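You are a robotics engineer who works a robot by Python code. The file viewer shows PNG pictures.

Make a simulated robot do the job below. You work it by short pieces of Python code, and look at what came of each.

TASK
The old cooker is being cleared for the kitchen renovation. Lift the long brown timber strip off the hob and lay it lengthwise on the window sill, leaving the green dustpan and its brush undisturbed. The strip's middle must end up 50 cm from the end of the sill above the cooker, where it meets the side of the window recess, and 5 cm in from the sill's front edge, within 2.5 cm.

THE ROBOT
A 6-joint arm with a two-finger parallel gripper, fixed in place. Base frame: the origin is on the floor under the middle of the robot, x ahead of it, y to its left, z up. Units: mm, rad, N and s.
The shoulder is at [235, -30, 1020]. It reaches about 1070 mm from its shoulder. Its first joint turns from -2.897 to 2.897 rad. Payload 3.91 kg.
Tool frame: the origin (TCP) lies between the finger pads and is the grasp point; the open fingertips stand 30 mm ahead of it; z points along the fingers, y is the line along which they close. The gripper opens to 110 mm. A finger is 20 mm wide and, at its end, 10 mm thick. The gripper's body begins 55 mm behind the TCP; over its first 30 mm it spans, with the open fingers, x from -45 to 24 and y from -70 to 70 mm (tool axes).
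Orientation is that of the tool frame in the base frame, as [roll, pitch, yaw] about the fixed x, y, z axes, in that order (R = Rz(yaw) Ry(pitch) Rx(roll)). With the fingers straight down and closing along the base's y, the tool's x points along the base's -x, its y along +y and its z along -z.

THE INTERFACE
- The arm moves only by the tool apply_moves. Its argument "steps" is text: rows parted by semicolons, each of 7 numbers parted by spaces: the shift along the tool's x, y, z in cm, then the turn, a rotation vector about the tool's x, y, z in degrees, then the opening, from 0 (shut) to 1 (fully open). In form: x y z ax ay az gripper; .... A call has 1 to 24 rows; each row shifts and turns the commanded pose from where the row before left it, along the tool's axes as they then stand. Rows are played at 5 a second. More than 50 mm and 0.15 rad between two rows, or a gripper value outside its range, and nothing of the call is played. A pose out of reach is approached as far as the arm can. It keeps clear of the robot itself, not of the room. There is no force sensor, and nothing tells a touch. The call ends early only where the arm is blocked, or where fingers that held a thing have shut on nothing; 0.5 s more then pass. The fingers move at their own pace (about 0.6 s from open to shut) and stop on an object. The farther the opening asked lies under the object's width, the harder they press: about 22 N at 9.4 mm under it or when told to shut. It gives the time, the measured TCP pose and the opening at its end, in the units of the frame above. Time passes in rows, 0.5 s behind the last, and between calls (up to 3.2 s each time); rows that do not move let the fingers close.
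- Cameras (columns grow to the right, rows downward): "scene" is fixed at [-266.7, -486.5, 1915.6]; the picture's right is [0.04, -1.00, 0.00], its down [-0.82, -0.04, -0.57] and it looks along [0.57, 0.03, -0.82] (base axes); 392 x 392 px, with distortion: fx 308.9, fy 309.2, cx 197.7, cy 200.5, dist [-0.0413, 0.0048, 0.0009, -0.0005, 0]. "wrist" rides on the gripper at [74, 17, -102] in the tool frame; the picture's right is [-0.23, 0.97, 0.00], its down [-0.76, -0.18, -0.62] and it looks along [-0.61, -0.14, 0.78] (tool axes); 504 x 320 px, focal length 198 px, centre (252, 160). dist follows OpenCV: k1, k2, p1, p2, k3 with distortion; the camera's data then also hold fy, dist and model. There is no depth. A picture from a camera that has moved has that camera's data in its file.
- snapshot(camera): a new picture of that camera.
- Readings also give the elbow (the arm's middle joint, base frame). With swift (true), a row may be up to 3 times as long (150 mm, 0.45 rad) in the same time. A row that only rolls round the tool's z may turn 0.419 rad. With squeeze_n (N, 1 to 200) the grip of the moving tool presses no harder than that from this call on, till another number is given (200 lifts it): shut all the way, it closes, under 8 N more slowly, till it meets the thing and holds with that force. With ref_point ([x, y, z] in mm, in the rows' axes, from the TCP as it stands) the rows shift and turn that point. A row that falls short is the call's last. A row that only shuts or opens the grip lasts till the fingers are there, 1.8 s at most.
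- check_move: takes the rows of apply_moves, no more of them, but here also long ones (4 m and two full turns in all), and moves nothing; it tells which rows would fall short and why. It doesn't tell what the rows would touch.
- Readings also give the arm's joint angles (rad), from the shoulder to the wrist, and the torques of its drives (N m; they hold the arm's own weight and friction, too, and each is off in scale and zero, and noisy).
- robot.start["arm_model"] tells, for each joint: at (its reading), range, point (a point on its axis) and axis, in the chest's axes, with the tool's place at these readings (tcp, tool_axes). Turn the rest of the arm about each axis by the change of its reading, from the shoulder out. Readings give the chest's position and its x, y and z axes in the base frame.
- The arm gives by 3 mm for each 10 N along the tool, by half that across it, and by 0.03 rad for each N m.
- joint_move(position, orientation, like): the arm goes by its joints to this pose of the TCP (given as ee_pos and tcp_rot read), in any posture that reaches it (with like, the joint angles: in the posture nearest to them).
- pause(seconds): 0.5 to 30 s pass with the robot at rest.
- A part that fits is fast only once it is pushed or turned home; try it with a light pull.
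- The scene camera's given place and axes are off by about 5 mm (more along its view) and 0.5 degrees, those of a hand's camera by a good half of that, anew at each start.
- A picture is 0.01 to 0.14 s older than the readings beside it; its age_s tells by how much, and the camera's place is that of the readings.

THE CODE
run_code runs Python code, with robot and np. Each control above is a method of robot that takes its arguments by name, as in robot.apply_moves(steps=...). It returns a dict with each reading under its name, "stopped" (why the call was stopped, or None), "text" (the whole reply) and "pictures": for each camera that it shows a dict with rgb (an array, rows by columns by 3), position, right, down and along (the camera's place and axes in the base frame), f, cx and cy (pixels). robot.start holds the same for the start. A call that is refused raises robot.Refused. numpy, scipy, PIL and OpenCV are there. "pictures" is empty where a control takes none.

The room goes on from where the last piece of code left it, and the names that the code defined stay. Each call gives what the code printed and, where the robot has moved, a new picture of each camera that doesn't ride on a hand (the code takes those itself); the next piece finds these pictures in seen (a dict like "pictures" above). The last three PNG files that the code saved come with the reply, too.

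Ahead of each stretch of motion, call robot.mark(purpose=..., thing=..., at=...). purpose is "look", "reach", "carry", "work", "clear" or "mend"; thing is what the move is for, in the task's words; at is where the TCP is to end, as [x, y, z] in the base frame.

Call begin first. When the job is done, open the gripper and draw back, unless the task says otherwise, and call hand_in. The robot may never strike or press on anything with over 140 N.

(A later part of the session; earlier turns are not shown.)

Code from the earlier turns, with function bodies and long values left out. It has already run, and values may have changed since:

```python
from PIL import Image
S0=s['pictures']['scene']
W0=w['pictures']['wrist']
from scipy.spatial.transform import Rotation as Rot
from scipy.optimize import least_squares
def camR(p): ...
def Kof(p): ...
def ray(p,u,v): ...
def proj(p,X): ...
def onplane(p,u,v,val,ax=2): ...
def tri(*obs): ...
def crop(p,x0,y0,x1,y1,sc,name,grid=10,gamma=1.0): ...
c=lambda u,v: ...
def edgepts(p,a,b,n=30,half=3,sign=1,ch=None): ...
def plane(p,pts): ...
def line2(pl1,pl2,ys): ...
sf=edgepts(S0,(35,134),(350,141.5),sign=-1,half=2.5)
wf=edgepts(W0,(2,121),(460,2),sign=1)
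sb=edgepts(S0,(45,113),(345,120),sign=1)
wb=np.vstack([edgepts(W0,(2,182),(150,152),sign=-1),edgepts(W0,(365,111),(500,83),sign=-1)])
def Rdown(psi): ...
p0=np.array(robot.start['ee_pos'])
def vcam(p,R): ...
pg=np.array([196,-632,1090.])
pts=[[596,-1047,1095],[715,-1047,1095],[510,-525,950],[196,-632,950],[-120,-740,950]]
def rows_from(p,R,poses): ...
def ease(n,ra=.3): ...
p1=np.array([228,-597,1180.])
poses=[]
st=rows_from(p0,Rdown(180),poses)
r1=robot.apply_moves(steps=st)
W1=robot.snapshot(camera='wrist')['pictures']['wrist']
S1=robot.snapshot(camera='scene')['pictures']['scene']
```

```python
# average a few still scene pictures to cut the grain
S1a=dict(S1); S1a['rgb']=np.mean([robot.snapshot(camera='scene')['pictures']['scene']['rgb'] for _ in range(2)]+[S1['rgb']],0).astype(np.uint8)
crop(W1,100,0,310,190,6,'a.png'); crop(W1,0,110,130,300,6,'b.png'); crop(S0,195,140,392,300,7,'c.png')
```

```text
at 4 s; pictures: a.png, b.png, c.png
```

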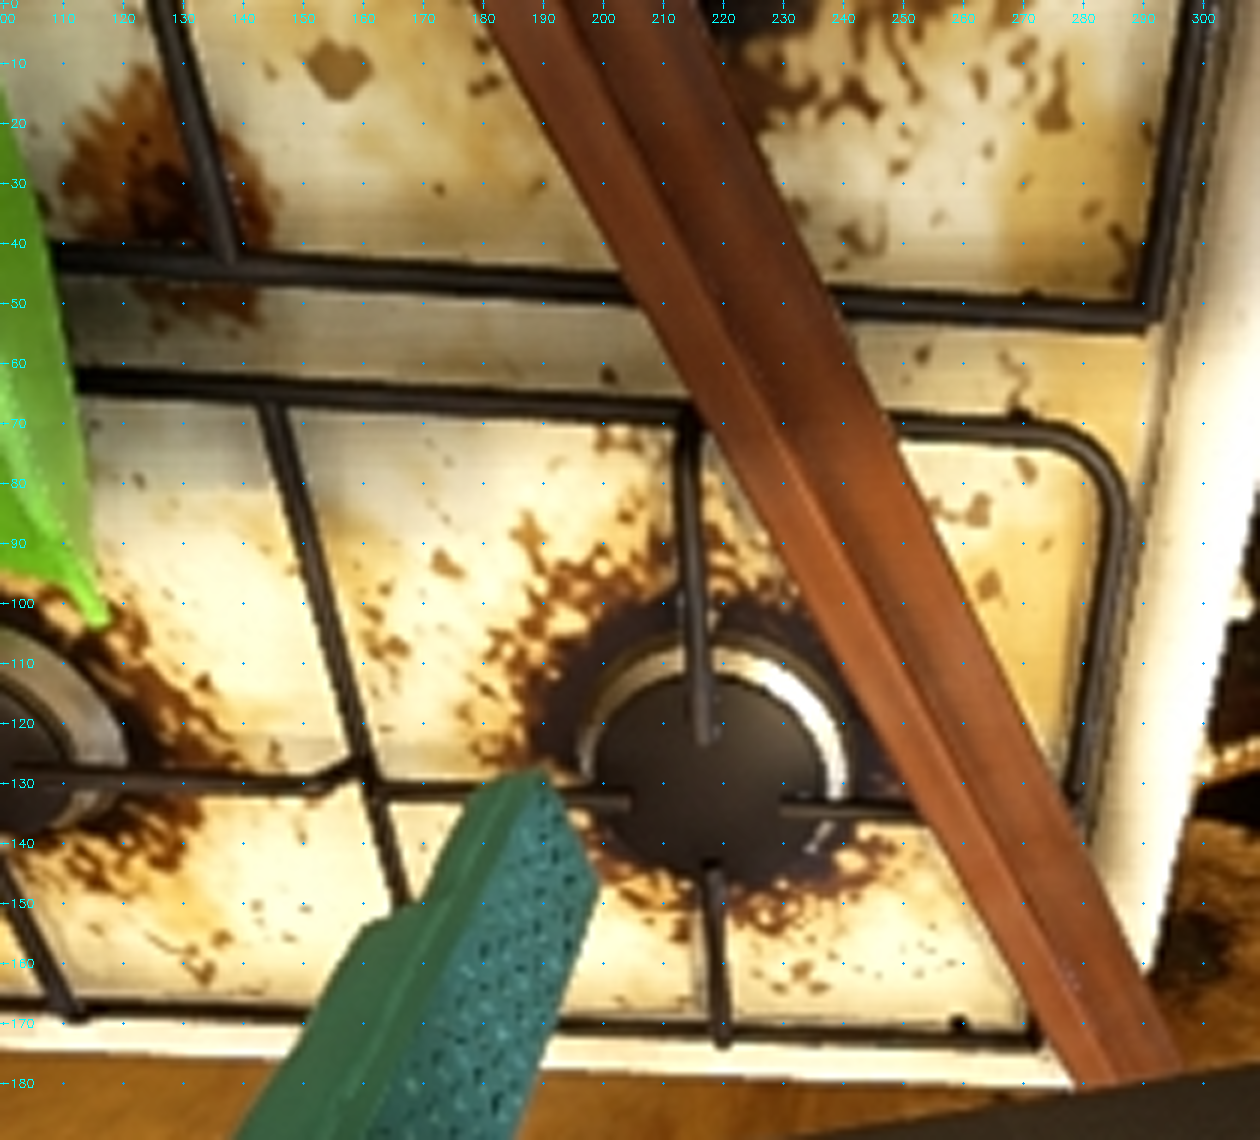

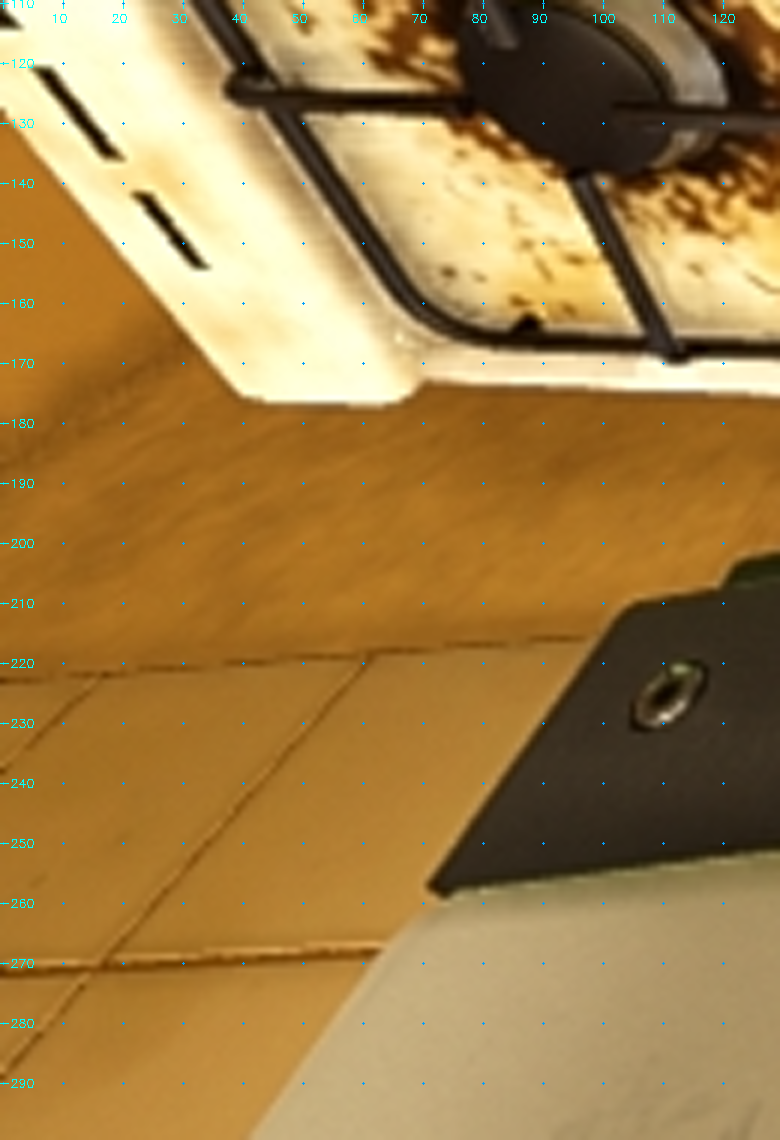

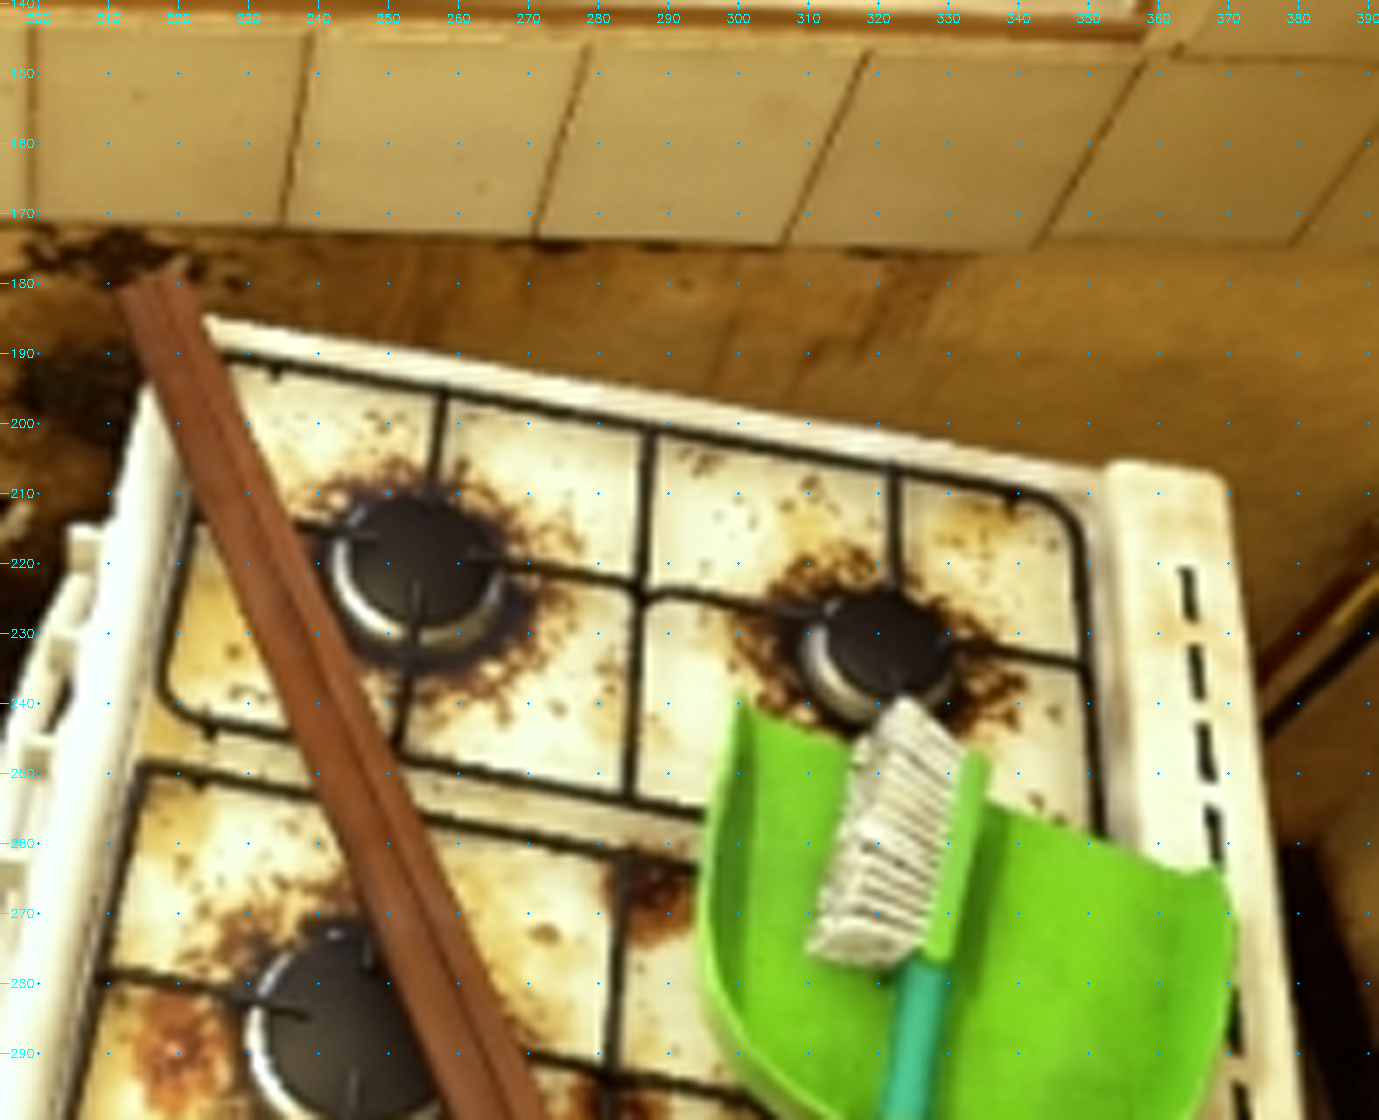

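```python
crop(W1,370,90,504,280,6,'a.png'); crop(W0,170,0,400,80,6,'b.png'); crop(S0,70,130,210,240,9,'c.png')
```

```text
at 4 s; pictures: a.png, b.png, c.png
```

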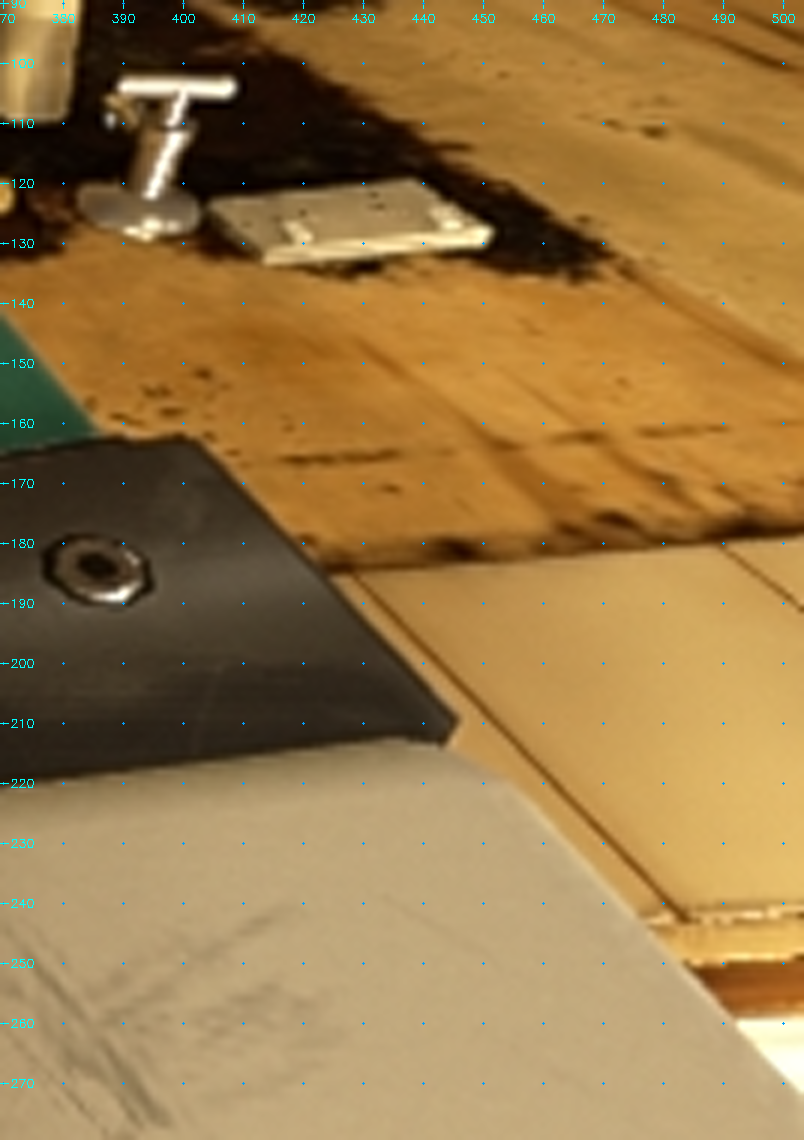

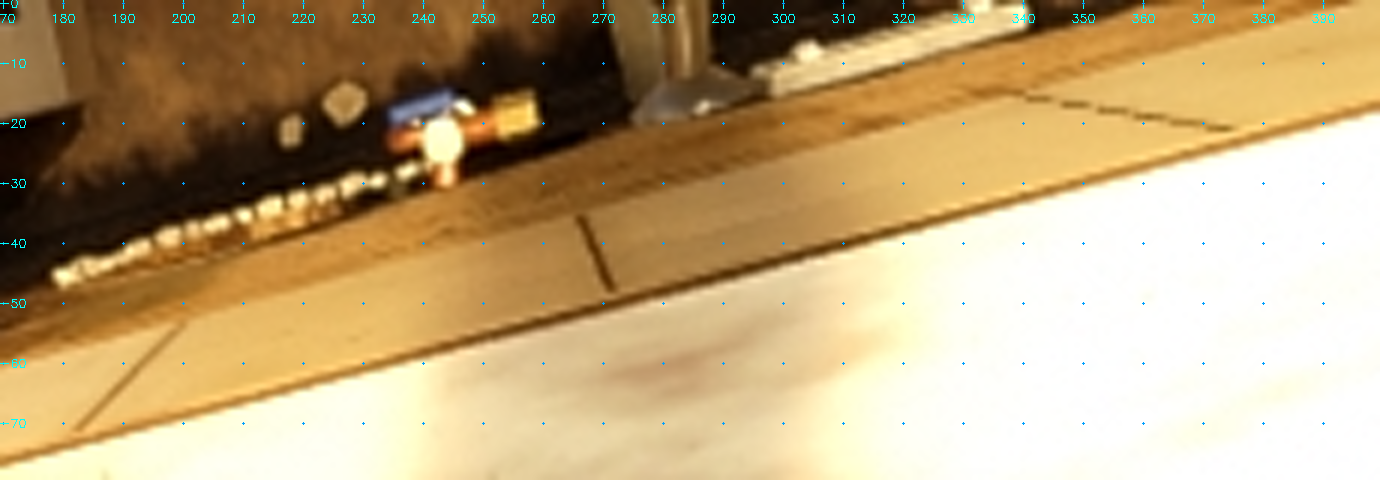

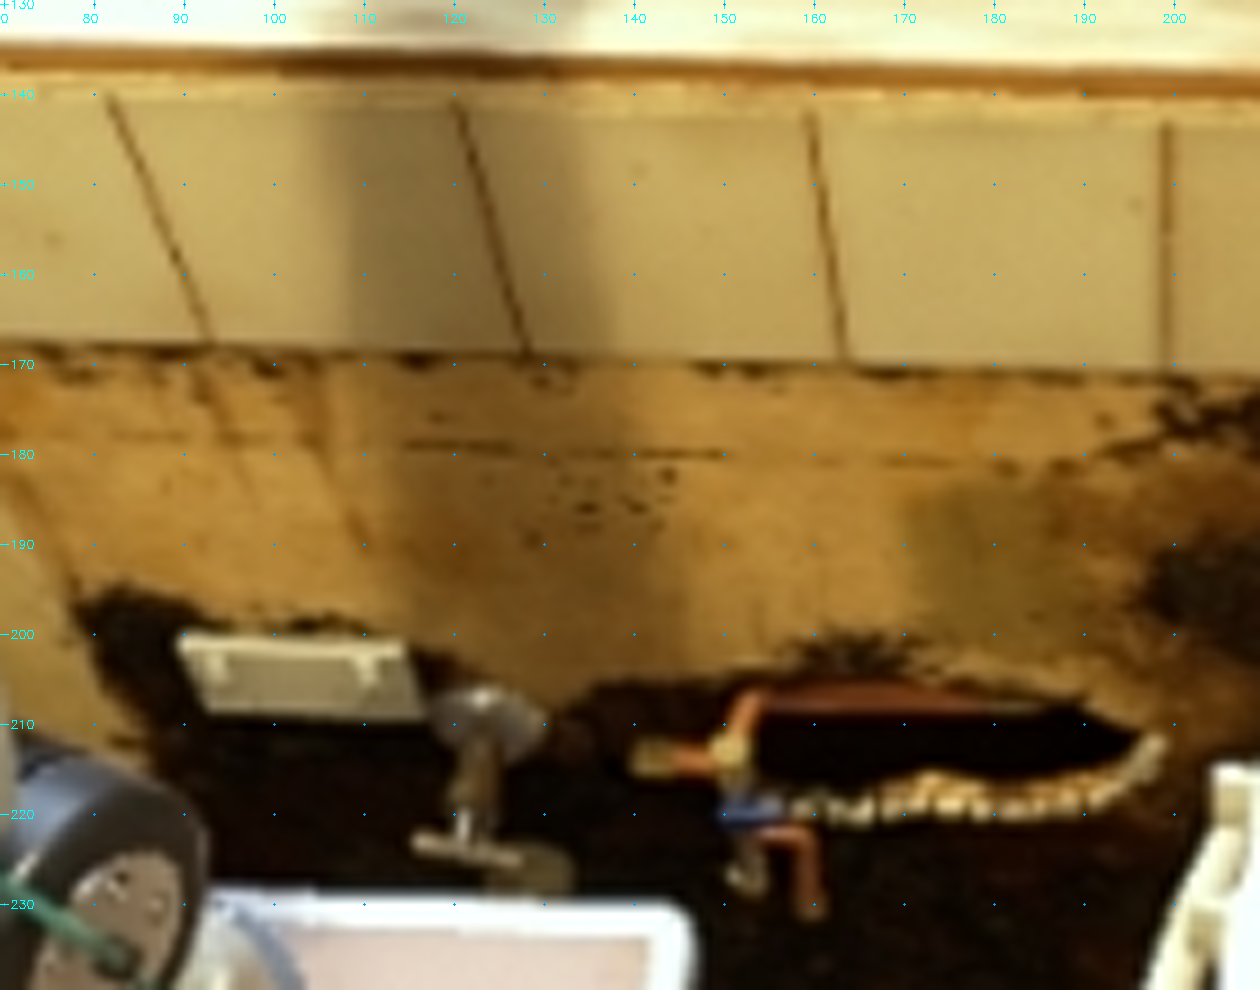

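```python
cams={'S':S0,'W0':W0,'W1':W1}
free={
 'gc':{'S':(215,249),'W1':(291,53)},'T1':{'S':(283.7,262),'W1':(137.7,43.7)},'T2':{'S':(284.5,253.5),'W1':(144.3,64.8)},
 'spot':{'S':(272.3,272.8),'W1':(156,11)},'T3':{'S':(257.8,195.3),'W1':(220,172)},'T4':{'S':(322.2,206.5),'W1':(112,168)},
 'f1':{'S':(234,192.7),'W1':(259.3,170)},'f2':{'S':(339,211.5),'W1':(87.3,163)},
 's1':{'S':(364.3,224.5),'W1':(28.1,147.8)},'s2':{'S':(365.5,235.7),'W1':(12.6,128.3)},'tip':{'S':(254,222.5),'W1':(217.3,123)},
 'so1':{'S':(93,208.7),'W1':(439,119.3)},'so2':{'S':(116.8,209.6),'W1':(403.8,122.7)},'tap':{'S':(121.5,224),'W1':(399,104)},
 'sash':{'S':(114.5,102.3),'W0':(307,143)}}
# tile joints: (index along -y, 0 top / 1 bottom)
tiles=[('S',0,0,(81.8,140.3)),('S',0,1,(93,167.6)),('S',1,0,(120.3,141.2)),('S',1,1,(128,168.6)),('S',2,0,(159.5,142.2)),('S',2,1,(163.4,169.8)),('S',3,0,(199.2,143.2)),('S',3,1,(199,170.8)),
('S',4,0,(239,144.3)),('S',4,1,(235,172)),('S',5,0,(279,145.5)),('S',5,1,(270.8,173.2)),('S',6,0,(318.8,146.7)),('S',6,1,(306.5,174)),('S',7,0,(358.3,148)),('S',7,1,(342.5,175)),
('W0',0,0,(375.3,21)),('W0',1,0,(271.7,48.2)),('W0',1,1,(266.2,35.3)),('W0',2,0,(182.3,71.2)),('W0',2,1,(200.3,53.3)),('W0',4,0,(31.5,110.2)),
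('W1',1,0,(484,242.5)),('W1',1,1,(428,185)),('W1',0,1,(489.5,180.3)),('W1',8,1,(62,218.8)),('W1',8,0,(16.7,269.5))]
def adj(p,d,wrist):
    q=dict(p); M=camR(p); M2=M@Rot.from_rotvec(d[3:6]).as_matrix()
    q.update(position=np.array(p['position'])+M@d[:3],right=M2[:,0],down=M2[:,1],along=M2[:,2])
    if wrist: q['cx']=p['cx']-.5;q['cy']=p['cy']-.5
    return q
def BA(cams,free,tiles,known=[]):
    names=list(free); wn=[k for k in cams if k!='S']
    X0=np.array([tri(*[(cams[k],*uv) for k,uv in free[n].items()])[0] for n in names])
    nb=18+6*len(wn)
    x0=np.r_[np.zeros(12),597,0,150,1058,908,0,np.zeros(6*len(wn)),X0.ravel()]
    def mk(x):
        C={'S':adj(cams['S'],x[:6],0)}
        for i,k in enumerate(wn): C[k]=adj(cams[k],x[6:12]+x[18+6*i:24+6*i],1)
        return C
    def f(x):
        C=mk(x); r=[x[:6]/[4,4,7,.007,.007,.007],x[6:12]/[2,2,3,.004,.004,.004],x[18:nb]/np.tile([1,1,1,.0015,.0015,.0015],len(wn))]
        X=x[nb:].reshape(-1,3)
        for n,P in zip(names,X):
            for k,uv in free[n].items(): r.append((proj(C[k],P)[0]-uv)/.5)
        for k,i,b,uv in tiles:
            y=x[13]-i*x[14]; r.append((proj(C[k],[x[12]+x[17]*(y+500),y,x[15+b]])[0]-uv)/.5)
        for k,P,uv in known: r.append((proj(C[k],P)[0]-uv)/.8)
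        return np.concatenate(r)
    s=least_squares(f,x0,loss='soft_l1',x_scale='jac'); x=s.x
    print('cam',x[:12],'\ntile',x[12:18],'\nshots',x[18:nb],'rms',np.sqrt(np.mean(s.fun**2)),'max',abs(s.fun).max())
    return mk(x),dict(zip(names,x[nb:].reshape(-1,3))),s
C,PP,s=BA(cams,free,tiles)
for k,v in PP.items(): print(k,v)
print(s.fun[-2*len(tiles):].reshape(-1,2).round(1).tolist())
print('front',line2(plane(C['S'],sf),plane(C['W0'],wf),[0,-500,-1000]))
print('back',line2(plane(C['S'],sb),plane(C['W0'],wb),[0,-500,-1000]))
for z in (1080,1090,1100): print(z,onplane(C['S'],356,141.6,z),onplane(C['S'],348,120.3,z),onplane(C['W1'],498,258.5,z))
```

```text
cam [ 3.335 -1.199  8.62  -0.002  0.003  0.004  0.59  -0.284 -1.159  0.011
  0.001 -0.001] 
tile [ 594.741   -2.212  153.026 1059.689  897.689   -0.001] 
shots [-0.15   1.324 -2.669 -0.    -0.    -0.001  0.303 -1.75   1.413  0.001
  0.     0.001] rms 1.0118526695130445 max 7.190397490563328
gc [ 221.109 -529.82   918.333]
T1 [ 177.86  -767.944  924.825]
T2 [ 208.556 -772.491  923.675]
spot [ 141.917 -727.48   912.564]
T3 [ 448.617 -696.045  932.731]
T4 [ 405.936 -938.818  933.408]
f1 [ 480.364 -606.363  901.728]
f2 [  399.443 -1009.875   912.483]
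s1 [  329.955 -1079.445   936.819]
s2 [  284.019 -1071.682   937.104]
tip [ 316.298 -670.089  947.624]
so1 [578.607  80.093 591.266]
so2 [583.559 -40.251 581.775]
tap [506.761 -76.387 570.992]
sash [ 728.718 -125.57  1139.307]
[[-0.5, 0.2], [-0.1, 0.1], [-0.0, 0.1], [-0.1, -0.0], [0.1, 0.0], [-0.0, -0.5], [0.0, 0.2], [0.1, -0.4], [0.1, 0.3], [-0.1, -0.6], [-0.1, 0.3], [0.1, -0.8], [-0.1, 0.6], [0.4, -0.1], [-0.1, 0.8], [-0.3, 0.3], [0.8, 0.0], [0.0, -0.2], [-0.6, 0.2], [-2.2, 0.9], [1.0, -0.6], [-0.4, 1.0], [-0.8, -2.4], [1.1, 0.7], [-0.1, 0.1], [6.1, -7.2], [-0.3, 0.6]]
front [[  591.906     0.     1093.91 ]
 [  592.843  -500.     1093.068]
 [  593.779 -1000.     1092.226]]
back [[  716.426     0.     1088.945]
 [  716.453  -500.     1089.202]
 [  716.48  -1000.     1089.46 ]]
1080 [  610.825 -1060.14   1080.   ] [  731.942 -1058.951  1080.   ] [ 629.501 -125.467 1080.   ]
1090 [  600.315 -1053.259  1090.   ] [  719.972 -1052.084  1090.   ] [ 605.731 -148.428 1090.   ]
1100 [  589.805 -1046.378  1100.   ] [  708.001 -1045.217  1100.   ] [ 581.96  -171.388 1100.   ]
at 4 s; pictures: none, as the robot has not moved
```

```python
tiles=[t for t in tiles if t[1]!=8]
free['t8']={'S':(379.3,174.3),'W1':(62,218.8)}
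C,PP,s=BA(cams,free,tiles)
for k,v in PP.items(): print(k,v)
print(s.fun[-2*len(tiles):].reshape(-1,2).round(1).tolist())
print('front',line2(plane(C['S'],sf),plane(C['W0'],wf),[0,-500,-1000]))
print('back',line2(plane(C['S'],sb),plane(C['W0'],wb),[0,-500,-1000]))
for z in (1080,1090,1100): print(z,onplane(C['S'],356,141.6,z),onplane(C['S'],348,120.3,z),onplane(C['W1'],498,258.5,z))
G=(0,1,0)
E={'S_L':edgepts(S0,(217,196),(270,328),sign=1,ch=G),'S_R':edgepts(S0,(225,187),(286,331),sign=-1,ch=G),
 'W1_L':edgepts(W1,(228,28),(288,158),sign=-1,ch=G),'W1_R':edgepts(W1,(179,2),(277,178),sign=1,ch=G),
 'W0_L':edgepts(W0,(48,2),(74,27),sign=-1,ch=G),'W0_R':edgepts(W0,(17,2),(57,39),sign=1,ch=G)}
PL={k:plane(C[k.split('_')[0]],v) for k,v in E.items()}
def linex(a,b,xs): return np.array([np.linalg.solve(np.array([a[0],b[0],[1,0,0]]),[a[1],b[1],x]) for x in xs])
for sd in 'LR':
    for a,b in (('S','W1'),('S','W0'),('W0','W1')): print(sd,a,b,linex(PL[a+'_'+sd],PL[b+'_'+sd],[200,450]).tolist())
print('strip end',tri((C['S'],211.5,181),(C['W0'],76,30)),tri((C['S'],220.5,177),(C['W0'],63,42)))
crop(W0,10,0,100,55,14,'a.png',gamma=.8)
```

```text
cam [ 5.61  -2.963 10.81  -0.003  0.002  0.003  0.753 -0.66  -1.412  0.01
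 -0.001 -0.003] 
tile [ 594.965   -3.636  152.727 1059.633  896.129   -0.002] 
shots [-0.089  0.965 -1.177 -0.     0.    -0.001  0.274 -1.621  0.79   0.001
 -0.     0.001] rms 0.5616631743575771 max 2.6842056171102513
gc [ 220.373 -531.249  920.668]
T1 [ 177.092 -767.542  929.068]
T2 [ 207.5   -771.979  928.122]
spot [ 141.477 -727.536  916.469]
T3 [ 443.408 -695.375  939.614]
T4 [ 402.382 -935.989  939.475]
f1 [ 482.975 -607.776  898.867]
f2 [  395.919 -1006.321   919.018]
s1 [  327.422 -1075.669   942.793]
s2 [  282.027 -1068.211   942.839]
tip [ 312.456 -669.472  955.305]
so1 [581.333  81.364 585.478]
so2 [586.579 -39.29  575.803]
tap [509.283 -75.725 565.189]
sash [ 728.71  -126.21  1138.163]
t8 [  590.388 -1220.706   918.115]
[[-0.6, -0.1], [0.1, 0.3], [-0.1, -0.2], [0.1, 0.2], [0.1, -0.2], [-0.0, -0.2], [-0.1, -0.1], [0.1, -0.1], [0.0, 0.0], [-0.3, -0.4], [-0.1, 0.1], [-0.1, -0.5], [-0.1, 0.4], [0.1, 0.3], [-0.0, 0.6], [-0.6, 0.7], [1.1, 0.0], [-0.3, -0.1], [-0.6, -0.0], [-2.7, 1.1], [1.4, -0.9], [-0.1, 0.9], [-0.6, -1.5], [0.9, 0.4], [-0.2, 0.0]]
front [[  592.005     0.     1092.975]
 [  593.138  -500.     1092.321]
 [  594.271 -1000.     1091.666]]
back [[  716.157     0.     1088.028]
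 [  717.263  -500.     1087.681]
 [  718.369 -1000.     1087.335]]
1080 [  610.723 -1059.221  1080.   ] [  731.294 -1057.763  1080.   ] [ 627.152 -128.252 1080.   ]
1090 [  600.238 -1052.37   1090.   ] [  719.354 -1050.93   1090.   ] [ 603.526 -151.002 1090.   ]
1100 [  589.754 -1045.52   1100.   ] [  707.414 -1044.097  1100.   ] [ 579.9   -173.753 1100.   ]
L S W1 [[200.0, -614.6876896437595, 940.286499839534], [450.0, -530.3130690582243, 934.8021020836544]]
L S W0 [[200.0, -608.2981274830786, 962.3473943696537], [450.0, -523.0036347524425, 960.0389892505062]]
L W0 W1 [[200.0, -612.5590941005375, 956.3551581490501], [450.0, -527.8780306478455, 953.1840818409256]]
R S W1 [[200.0, -658.6198103907982, 951.7275816334353], [450.0, -576.9873550857463, 938.2061372714552]]
R S W0 [[200.0, -650.3468315556047, 976.0945877924702], [450.0, -564.252474678282, 975.7151065925403]]
R W0 W1 [[200.0, -652.8373532660634, 973.1017721358609], [450.0, -568.0862202694059, 971.1081626817966]]
strip end (array([ 496.111, -514.611,  953.767]), [0.3, 0.3]) (array([ 508.67 , -548.534,  963.418]), [1.0, 1.0])
at 4 s; pictures: a.png
```

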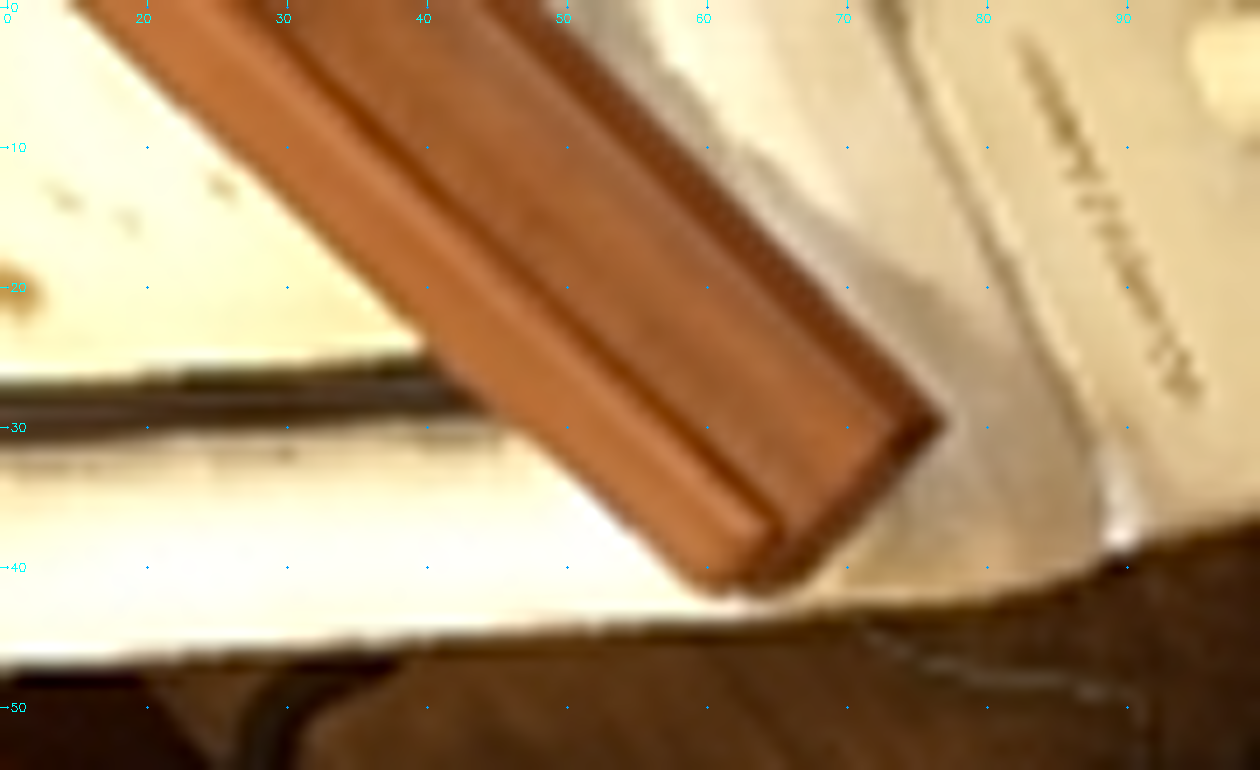

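```python
for zb in (945,952,958):
    P=np.array([onplane(C['S'],*q,z) for q,z in [((211.3,181),zb+8),((220.3,176.5),zb+20),((295,352),zb+20),((282.3,357.5),zb)]])
    d=(P[0]+P[1]-P[2]-P[3])/2; print(zb,P,P.mean(0),np.linalg.norm(d),np.degrees(np.arctan2(d[1],d[0])))
    for k,z in (('W1_L',zb+5),('W1_R',zb+18)):
        Q=np.array([onplane(C['W1'],*q,z) for q in E[k]]); m=np.polyfit(Q[:,0],Q[:,1],1); print(k,np.degrees(np.arctan(m[0])),np.polyval(m,192))
```

```text
945 [[ 496.438 -513.66   953.   ]
 [ 510.853 -548.33   965.   ]
 [-110.321 -757.992  965.   ]
 [-122.727 -725.635  945.   ]] [ 193.561 -636.404  957.   ] 655.0344496926285 18.77480302143288
W1_L 18.803389159137954 -615.8504186676316
W1_R 18.583067738870625 -658.3581844524947
952 [[ 490.912 -513.499  960.   ]
 [ 505.149 -547.91   972.   ]
 [-111.415 -756.016  972.   ]
 [-123.709 -723.936  952.   ]] [ 190.234 -635.34   964.   ] 650.2032767375483 18.77551909853891
W1_L 18.80338915913797 -614.9288483431701
W1_R 18.58306773887055 -656.4675257127847
958 [[ 486.175 -513.361  966.   ]
 [ 500.26  -547.55   978.   ]
 [-112.354 -754.323  978.   ]
 [-124.55  -722.479  958.   ]] [ 187.383 -634.428  970.   ] 646.0622725096778 18.776141403103015
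W1_L 18.80338915913797 -614.1389309222022
W1_R 18.58306773887053 -654.8469610787475
at 4 s; pictures: none, as the robot has not moved
```

```python
def pose(r): return np.array(r['ee_pos'],float),Rot.from_euler('xyz',r['tcp_rot']).as_matrix()
pa,Ra=pose(r1); p2=np.array([190,-636,1035.]); poses=[]
for s_ in ease(7,.35):
    h=1-(1-s_)**1.7
    p=pa+h*(p2-pa); p[2]=pa[2]+(p2[2]-pa[2])*s_
    poses.append((p,Rdown(186.1+12.6*h),.8-.13*s_))
r2=robot.apply_moves(steps=rows_from(pa,Ra,poses)); print(r2['text'])
W2=robot.snapshot(camera='wrist')['pictures']['wrist']; S2=robot.snapshot(camera='scene')['pictures']['scene']
print({k:v for k,v in W2.items() if k!='rgb'})
Image.fromarray(W2['rgb']).resize((1512,960),Image.LANCZOS).save('w2.png')
crop(W2,130,0,360,200,6,'a.png',gamma=.8); crop(S2,205,190,300,290,10,'b.png')
```

```text
time: 6.0
ee_pos: [190.1, -639.8, 1036.0]
tcp_rot: [3.138, 0.003, -2.823]
finger_gap: 73.0
joint angles: [1.644, 0.408, 0.0, 1.632, 0.003, 1.107, -1.965]
joint torques: [-0.5, -25.22, -0.1, -11.1, -0.07, -0.04, 0.1]
elbow: [219.1, -238.7, 1400.1]
joints allow a turn about the tool's z of: [4.887, -1.047]
chest position: [236.0, -0.8, 1020.4]
chest axes: [[1.0, 0.0, -0.0001], [0.0, 1.0, 0.0001], [0.0001, -0.0001, 1.0]]
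{'position': array([ 113.1, -647. , 1138. ]), 'right': array([-0.09 ,  0.996,  0.005]), 'down': array([0.777, 0.068, 0.626]), 'along': array([ 0.623,  0.06 , -0.78 ]), 'f': 198.5, 'cx': 252.0, 'cy': 160.0, 'age_s': 0.026}
at 6 s; pictures: scene, w2.png, a.png, b.png
```

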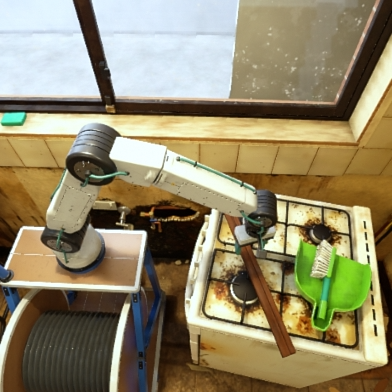

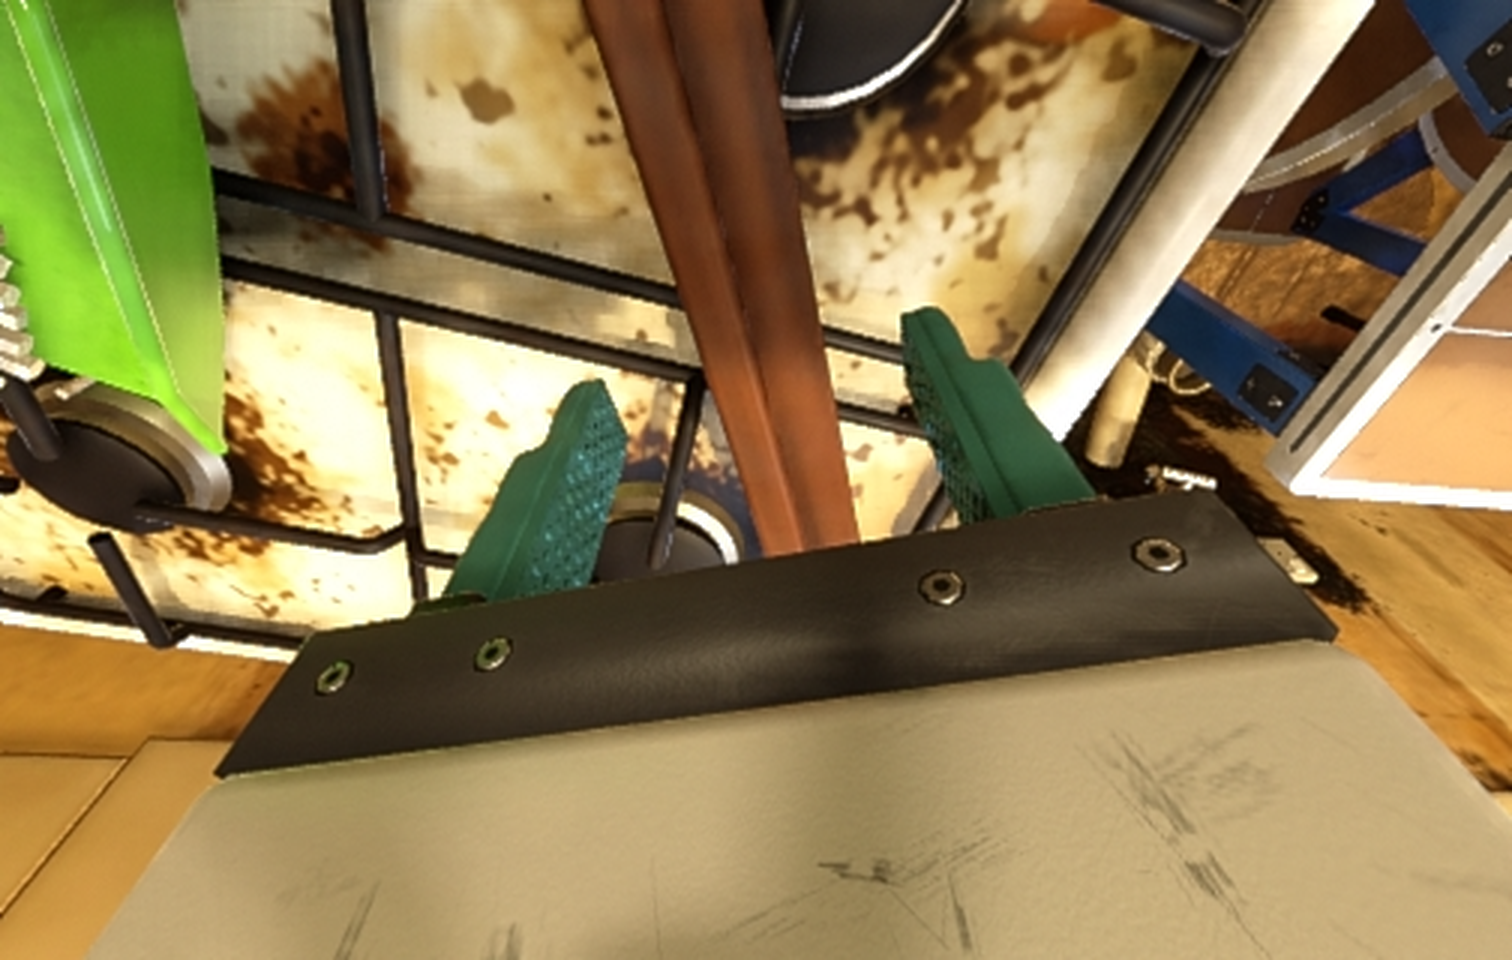

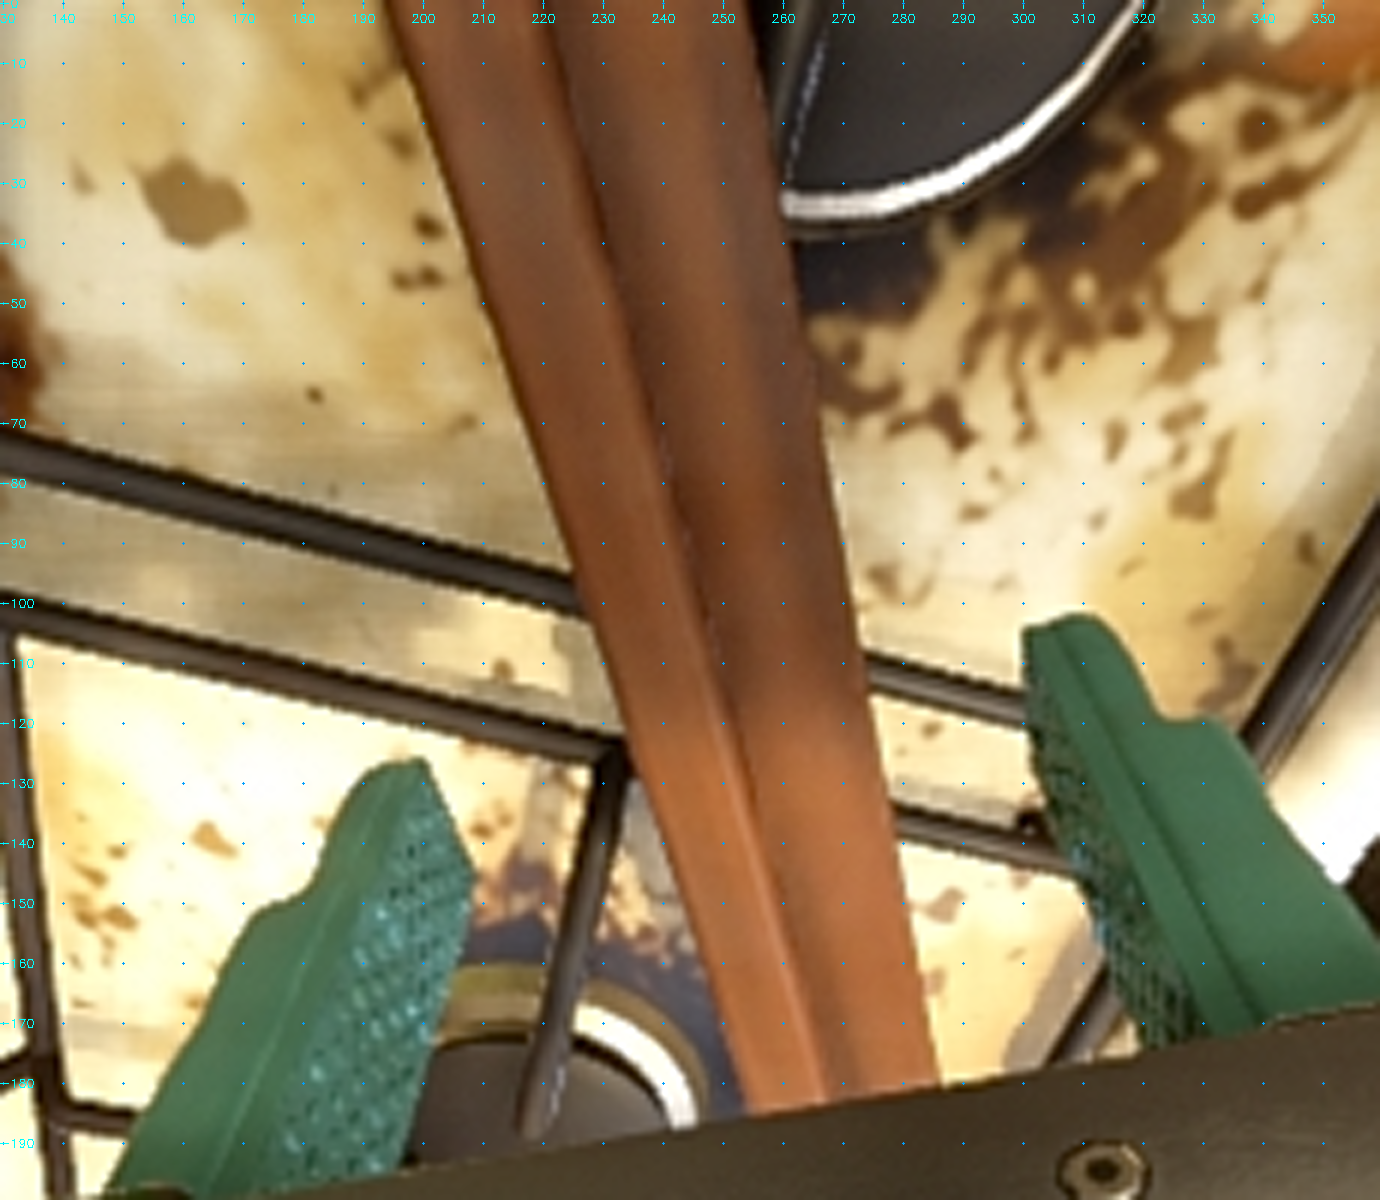

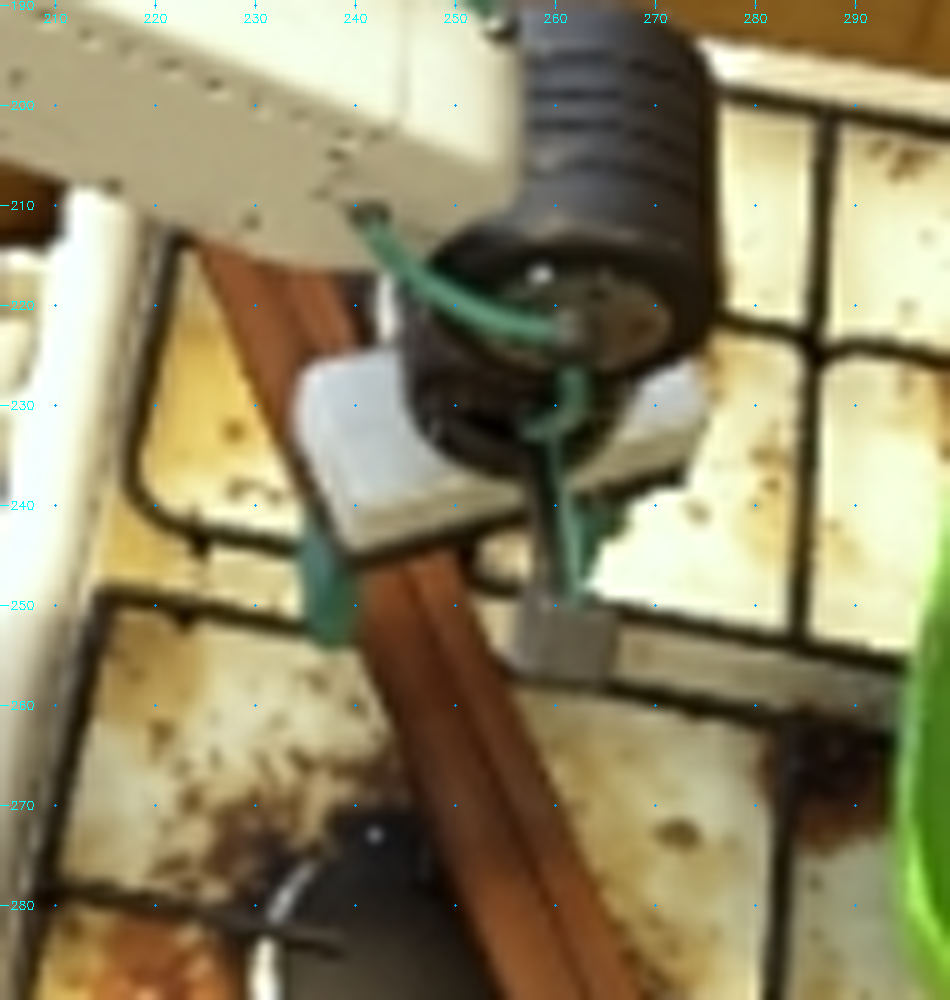

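```python
crop(W2,0,50,160,230,7,'a.png',gamma=.7); crop(W1,60,30,180,180,7,'b.png',gamma=.7); crop(W2,0,230,100,320,9,'c.png')
```

```text
at 6 s; pictures: a.png, b.png, c.png
```

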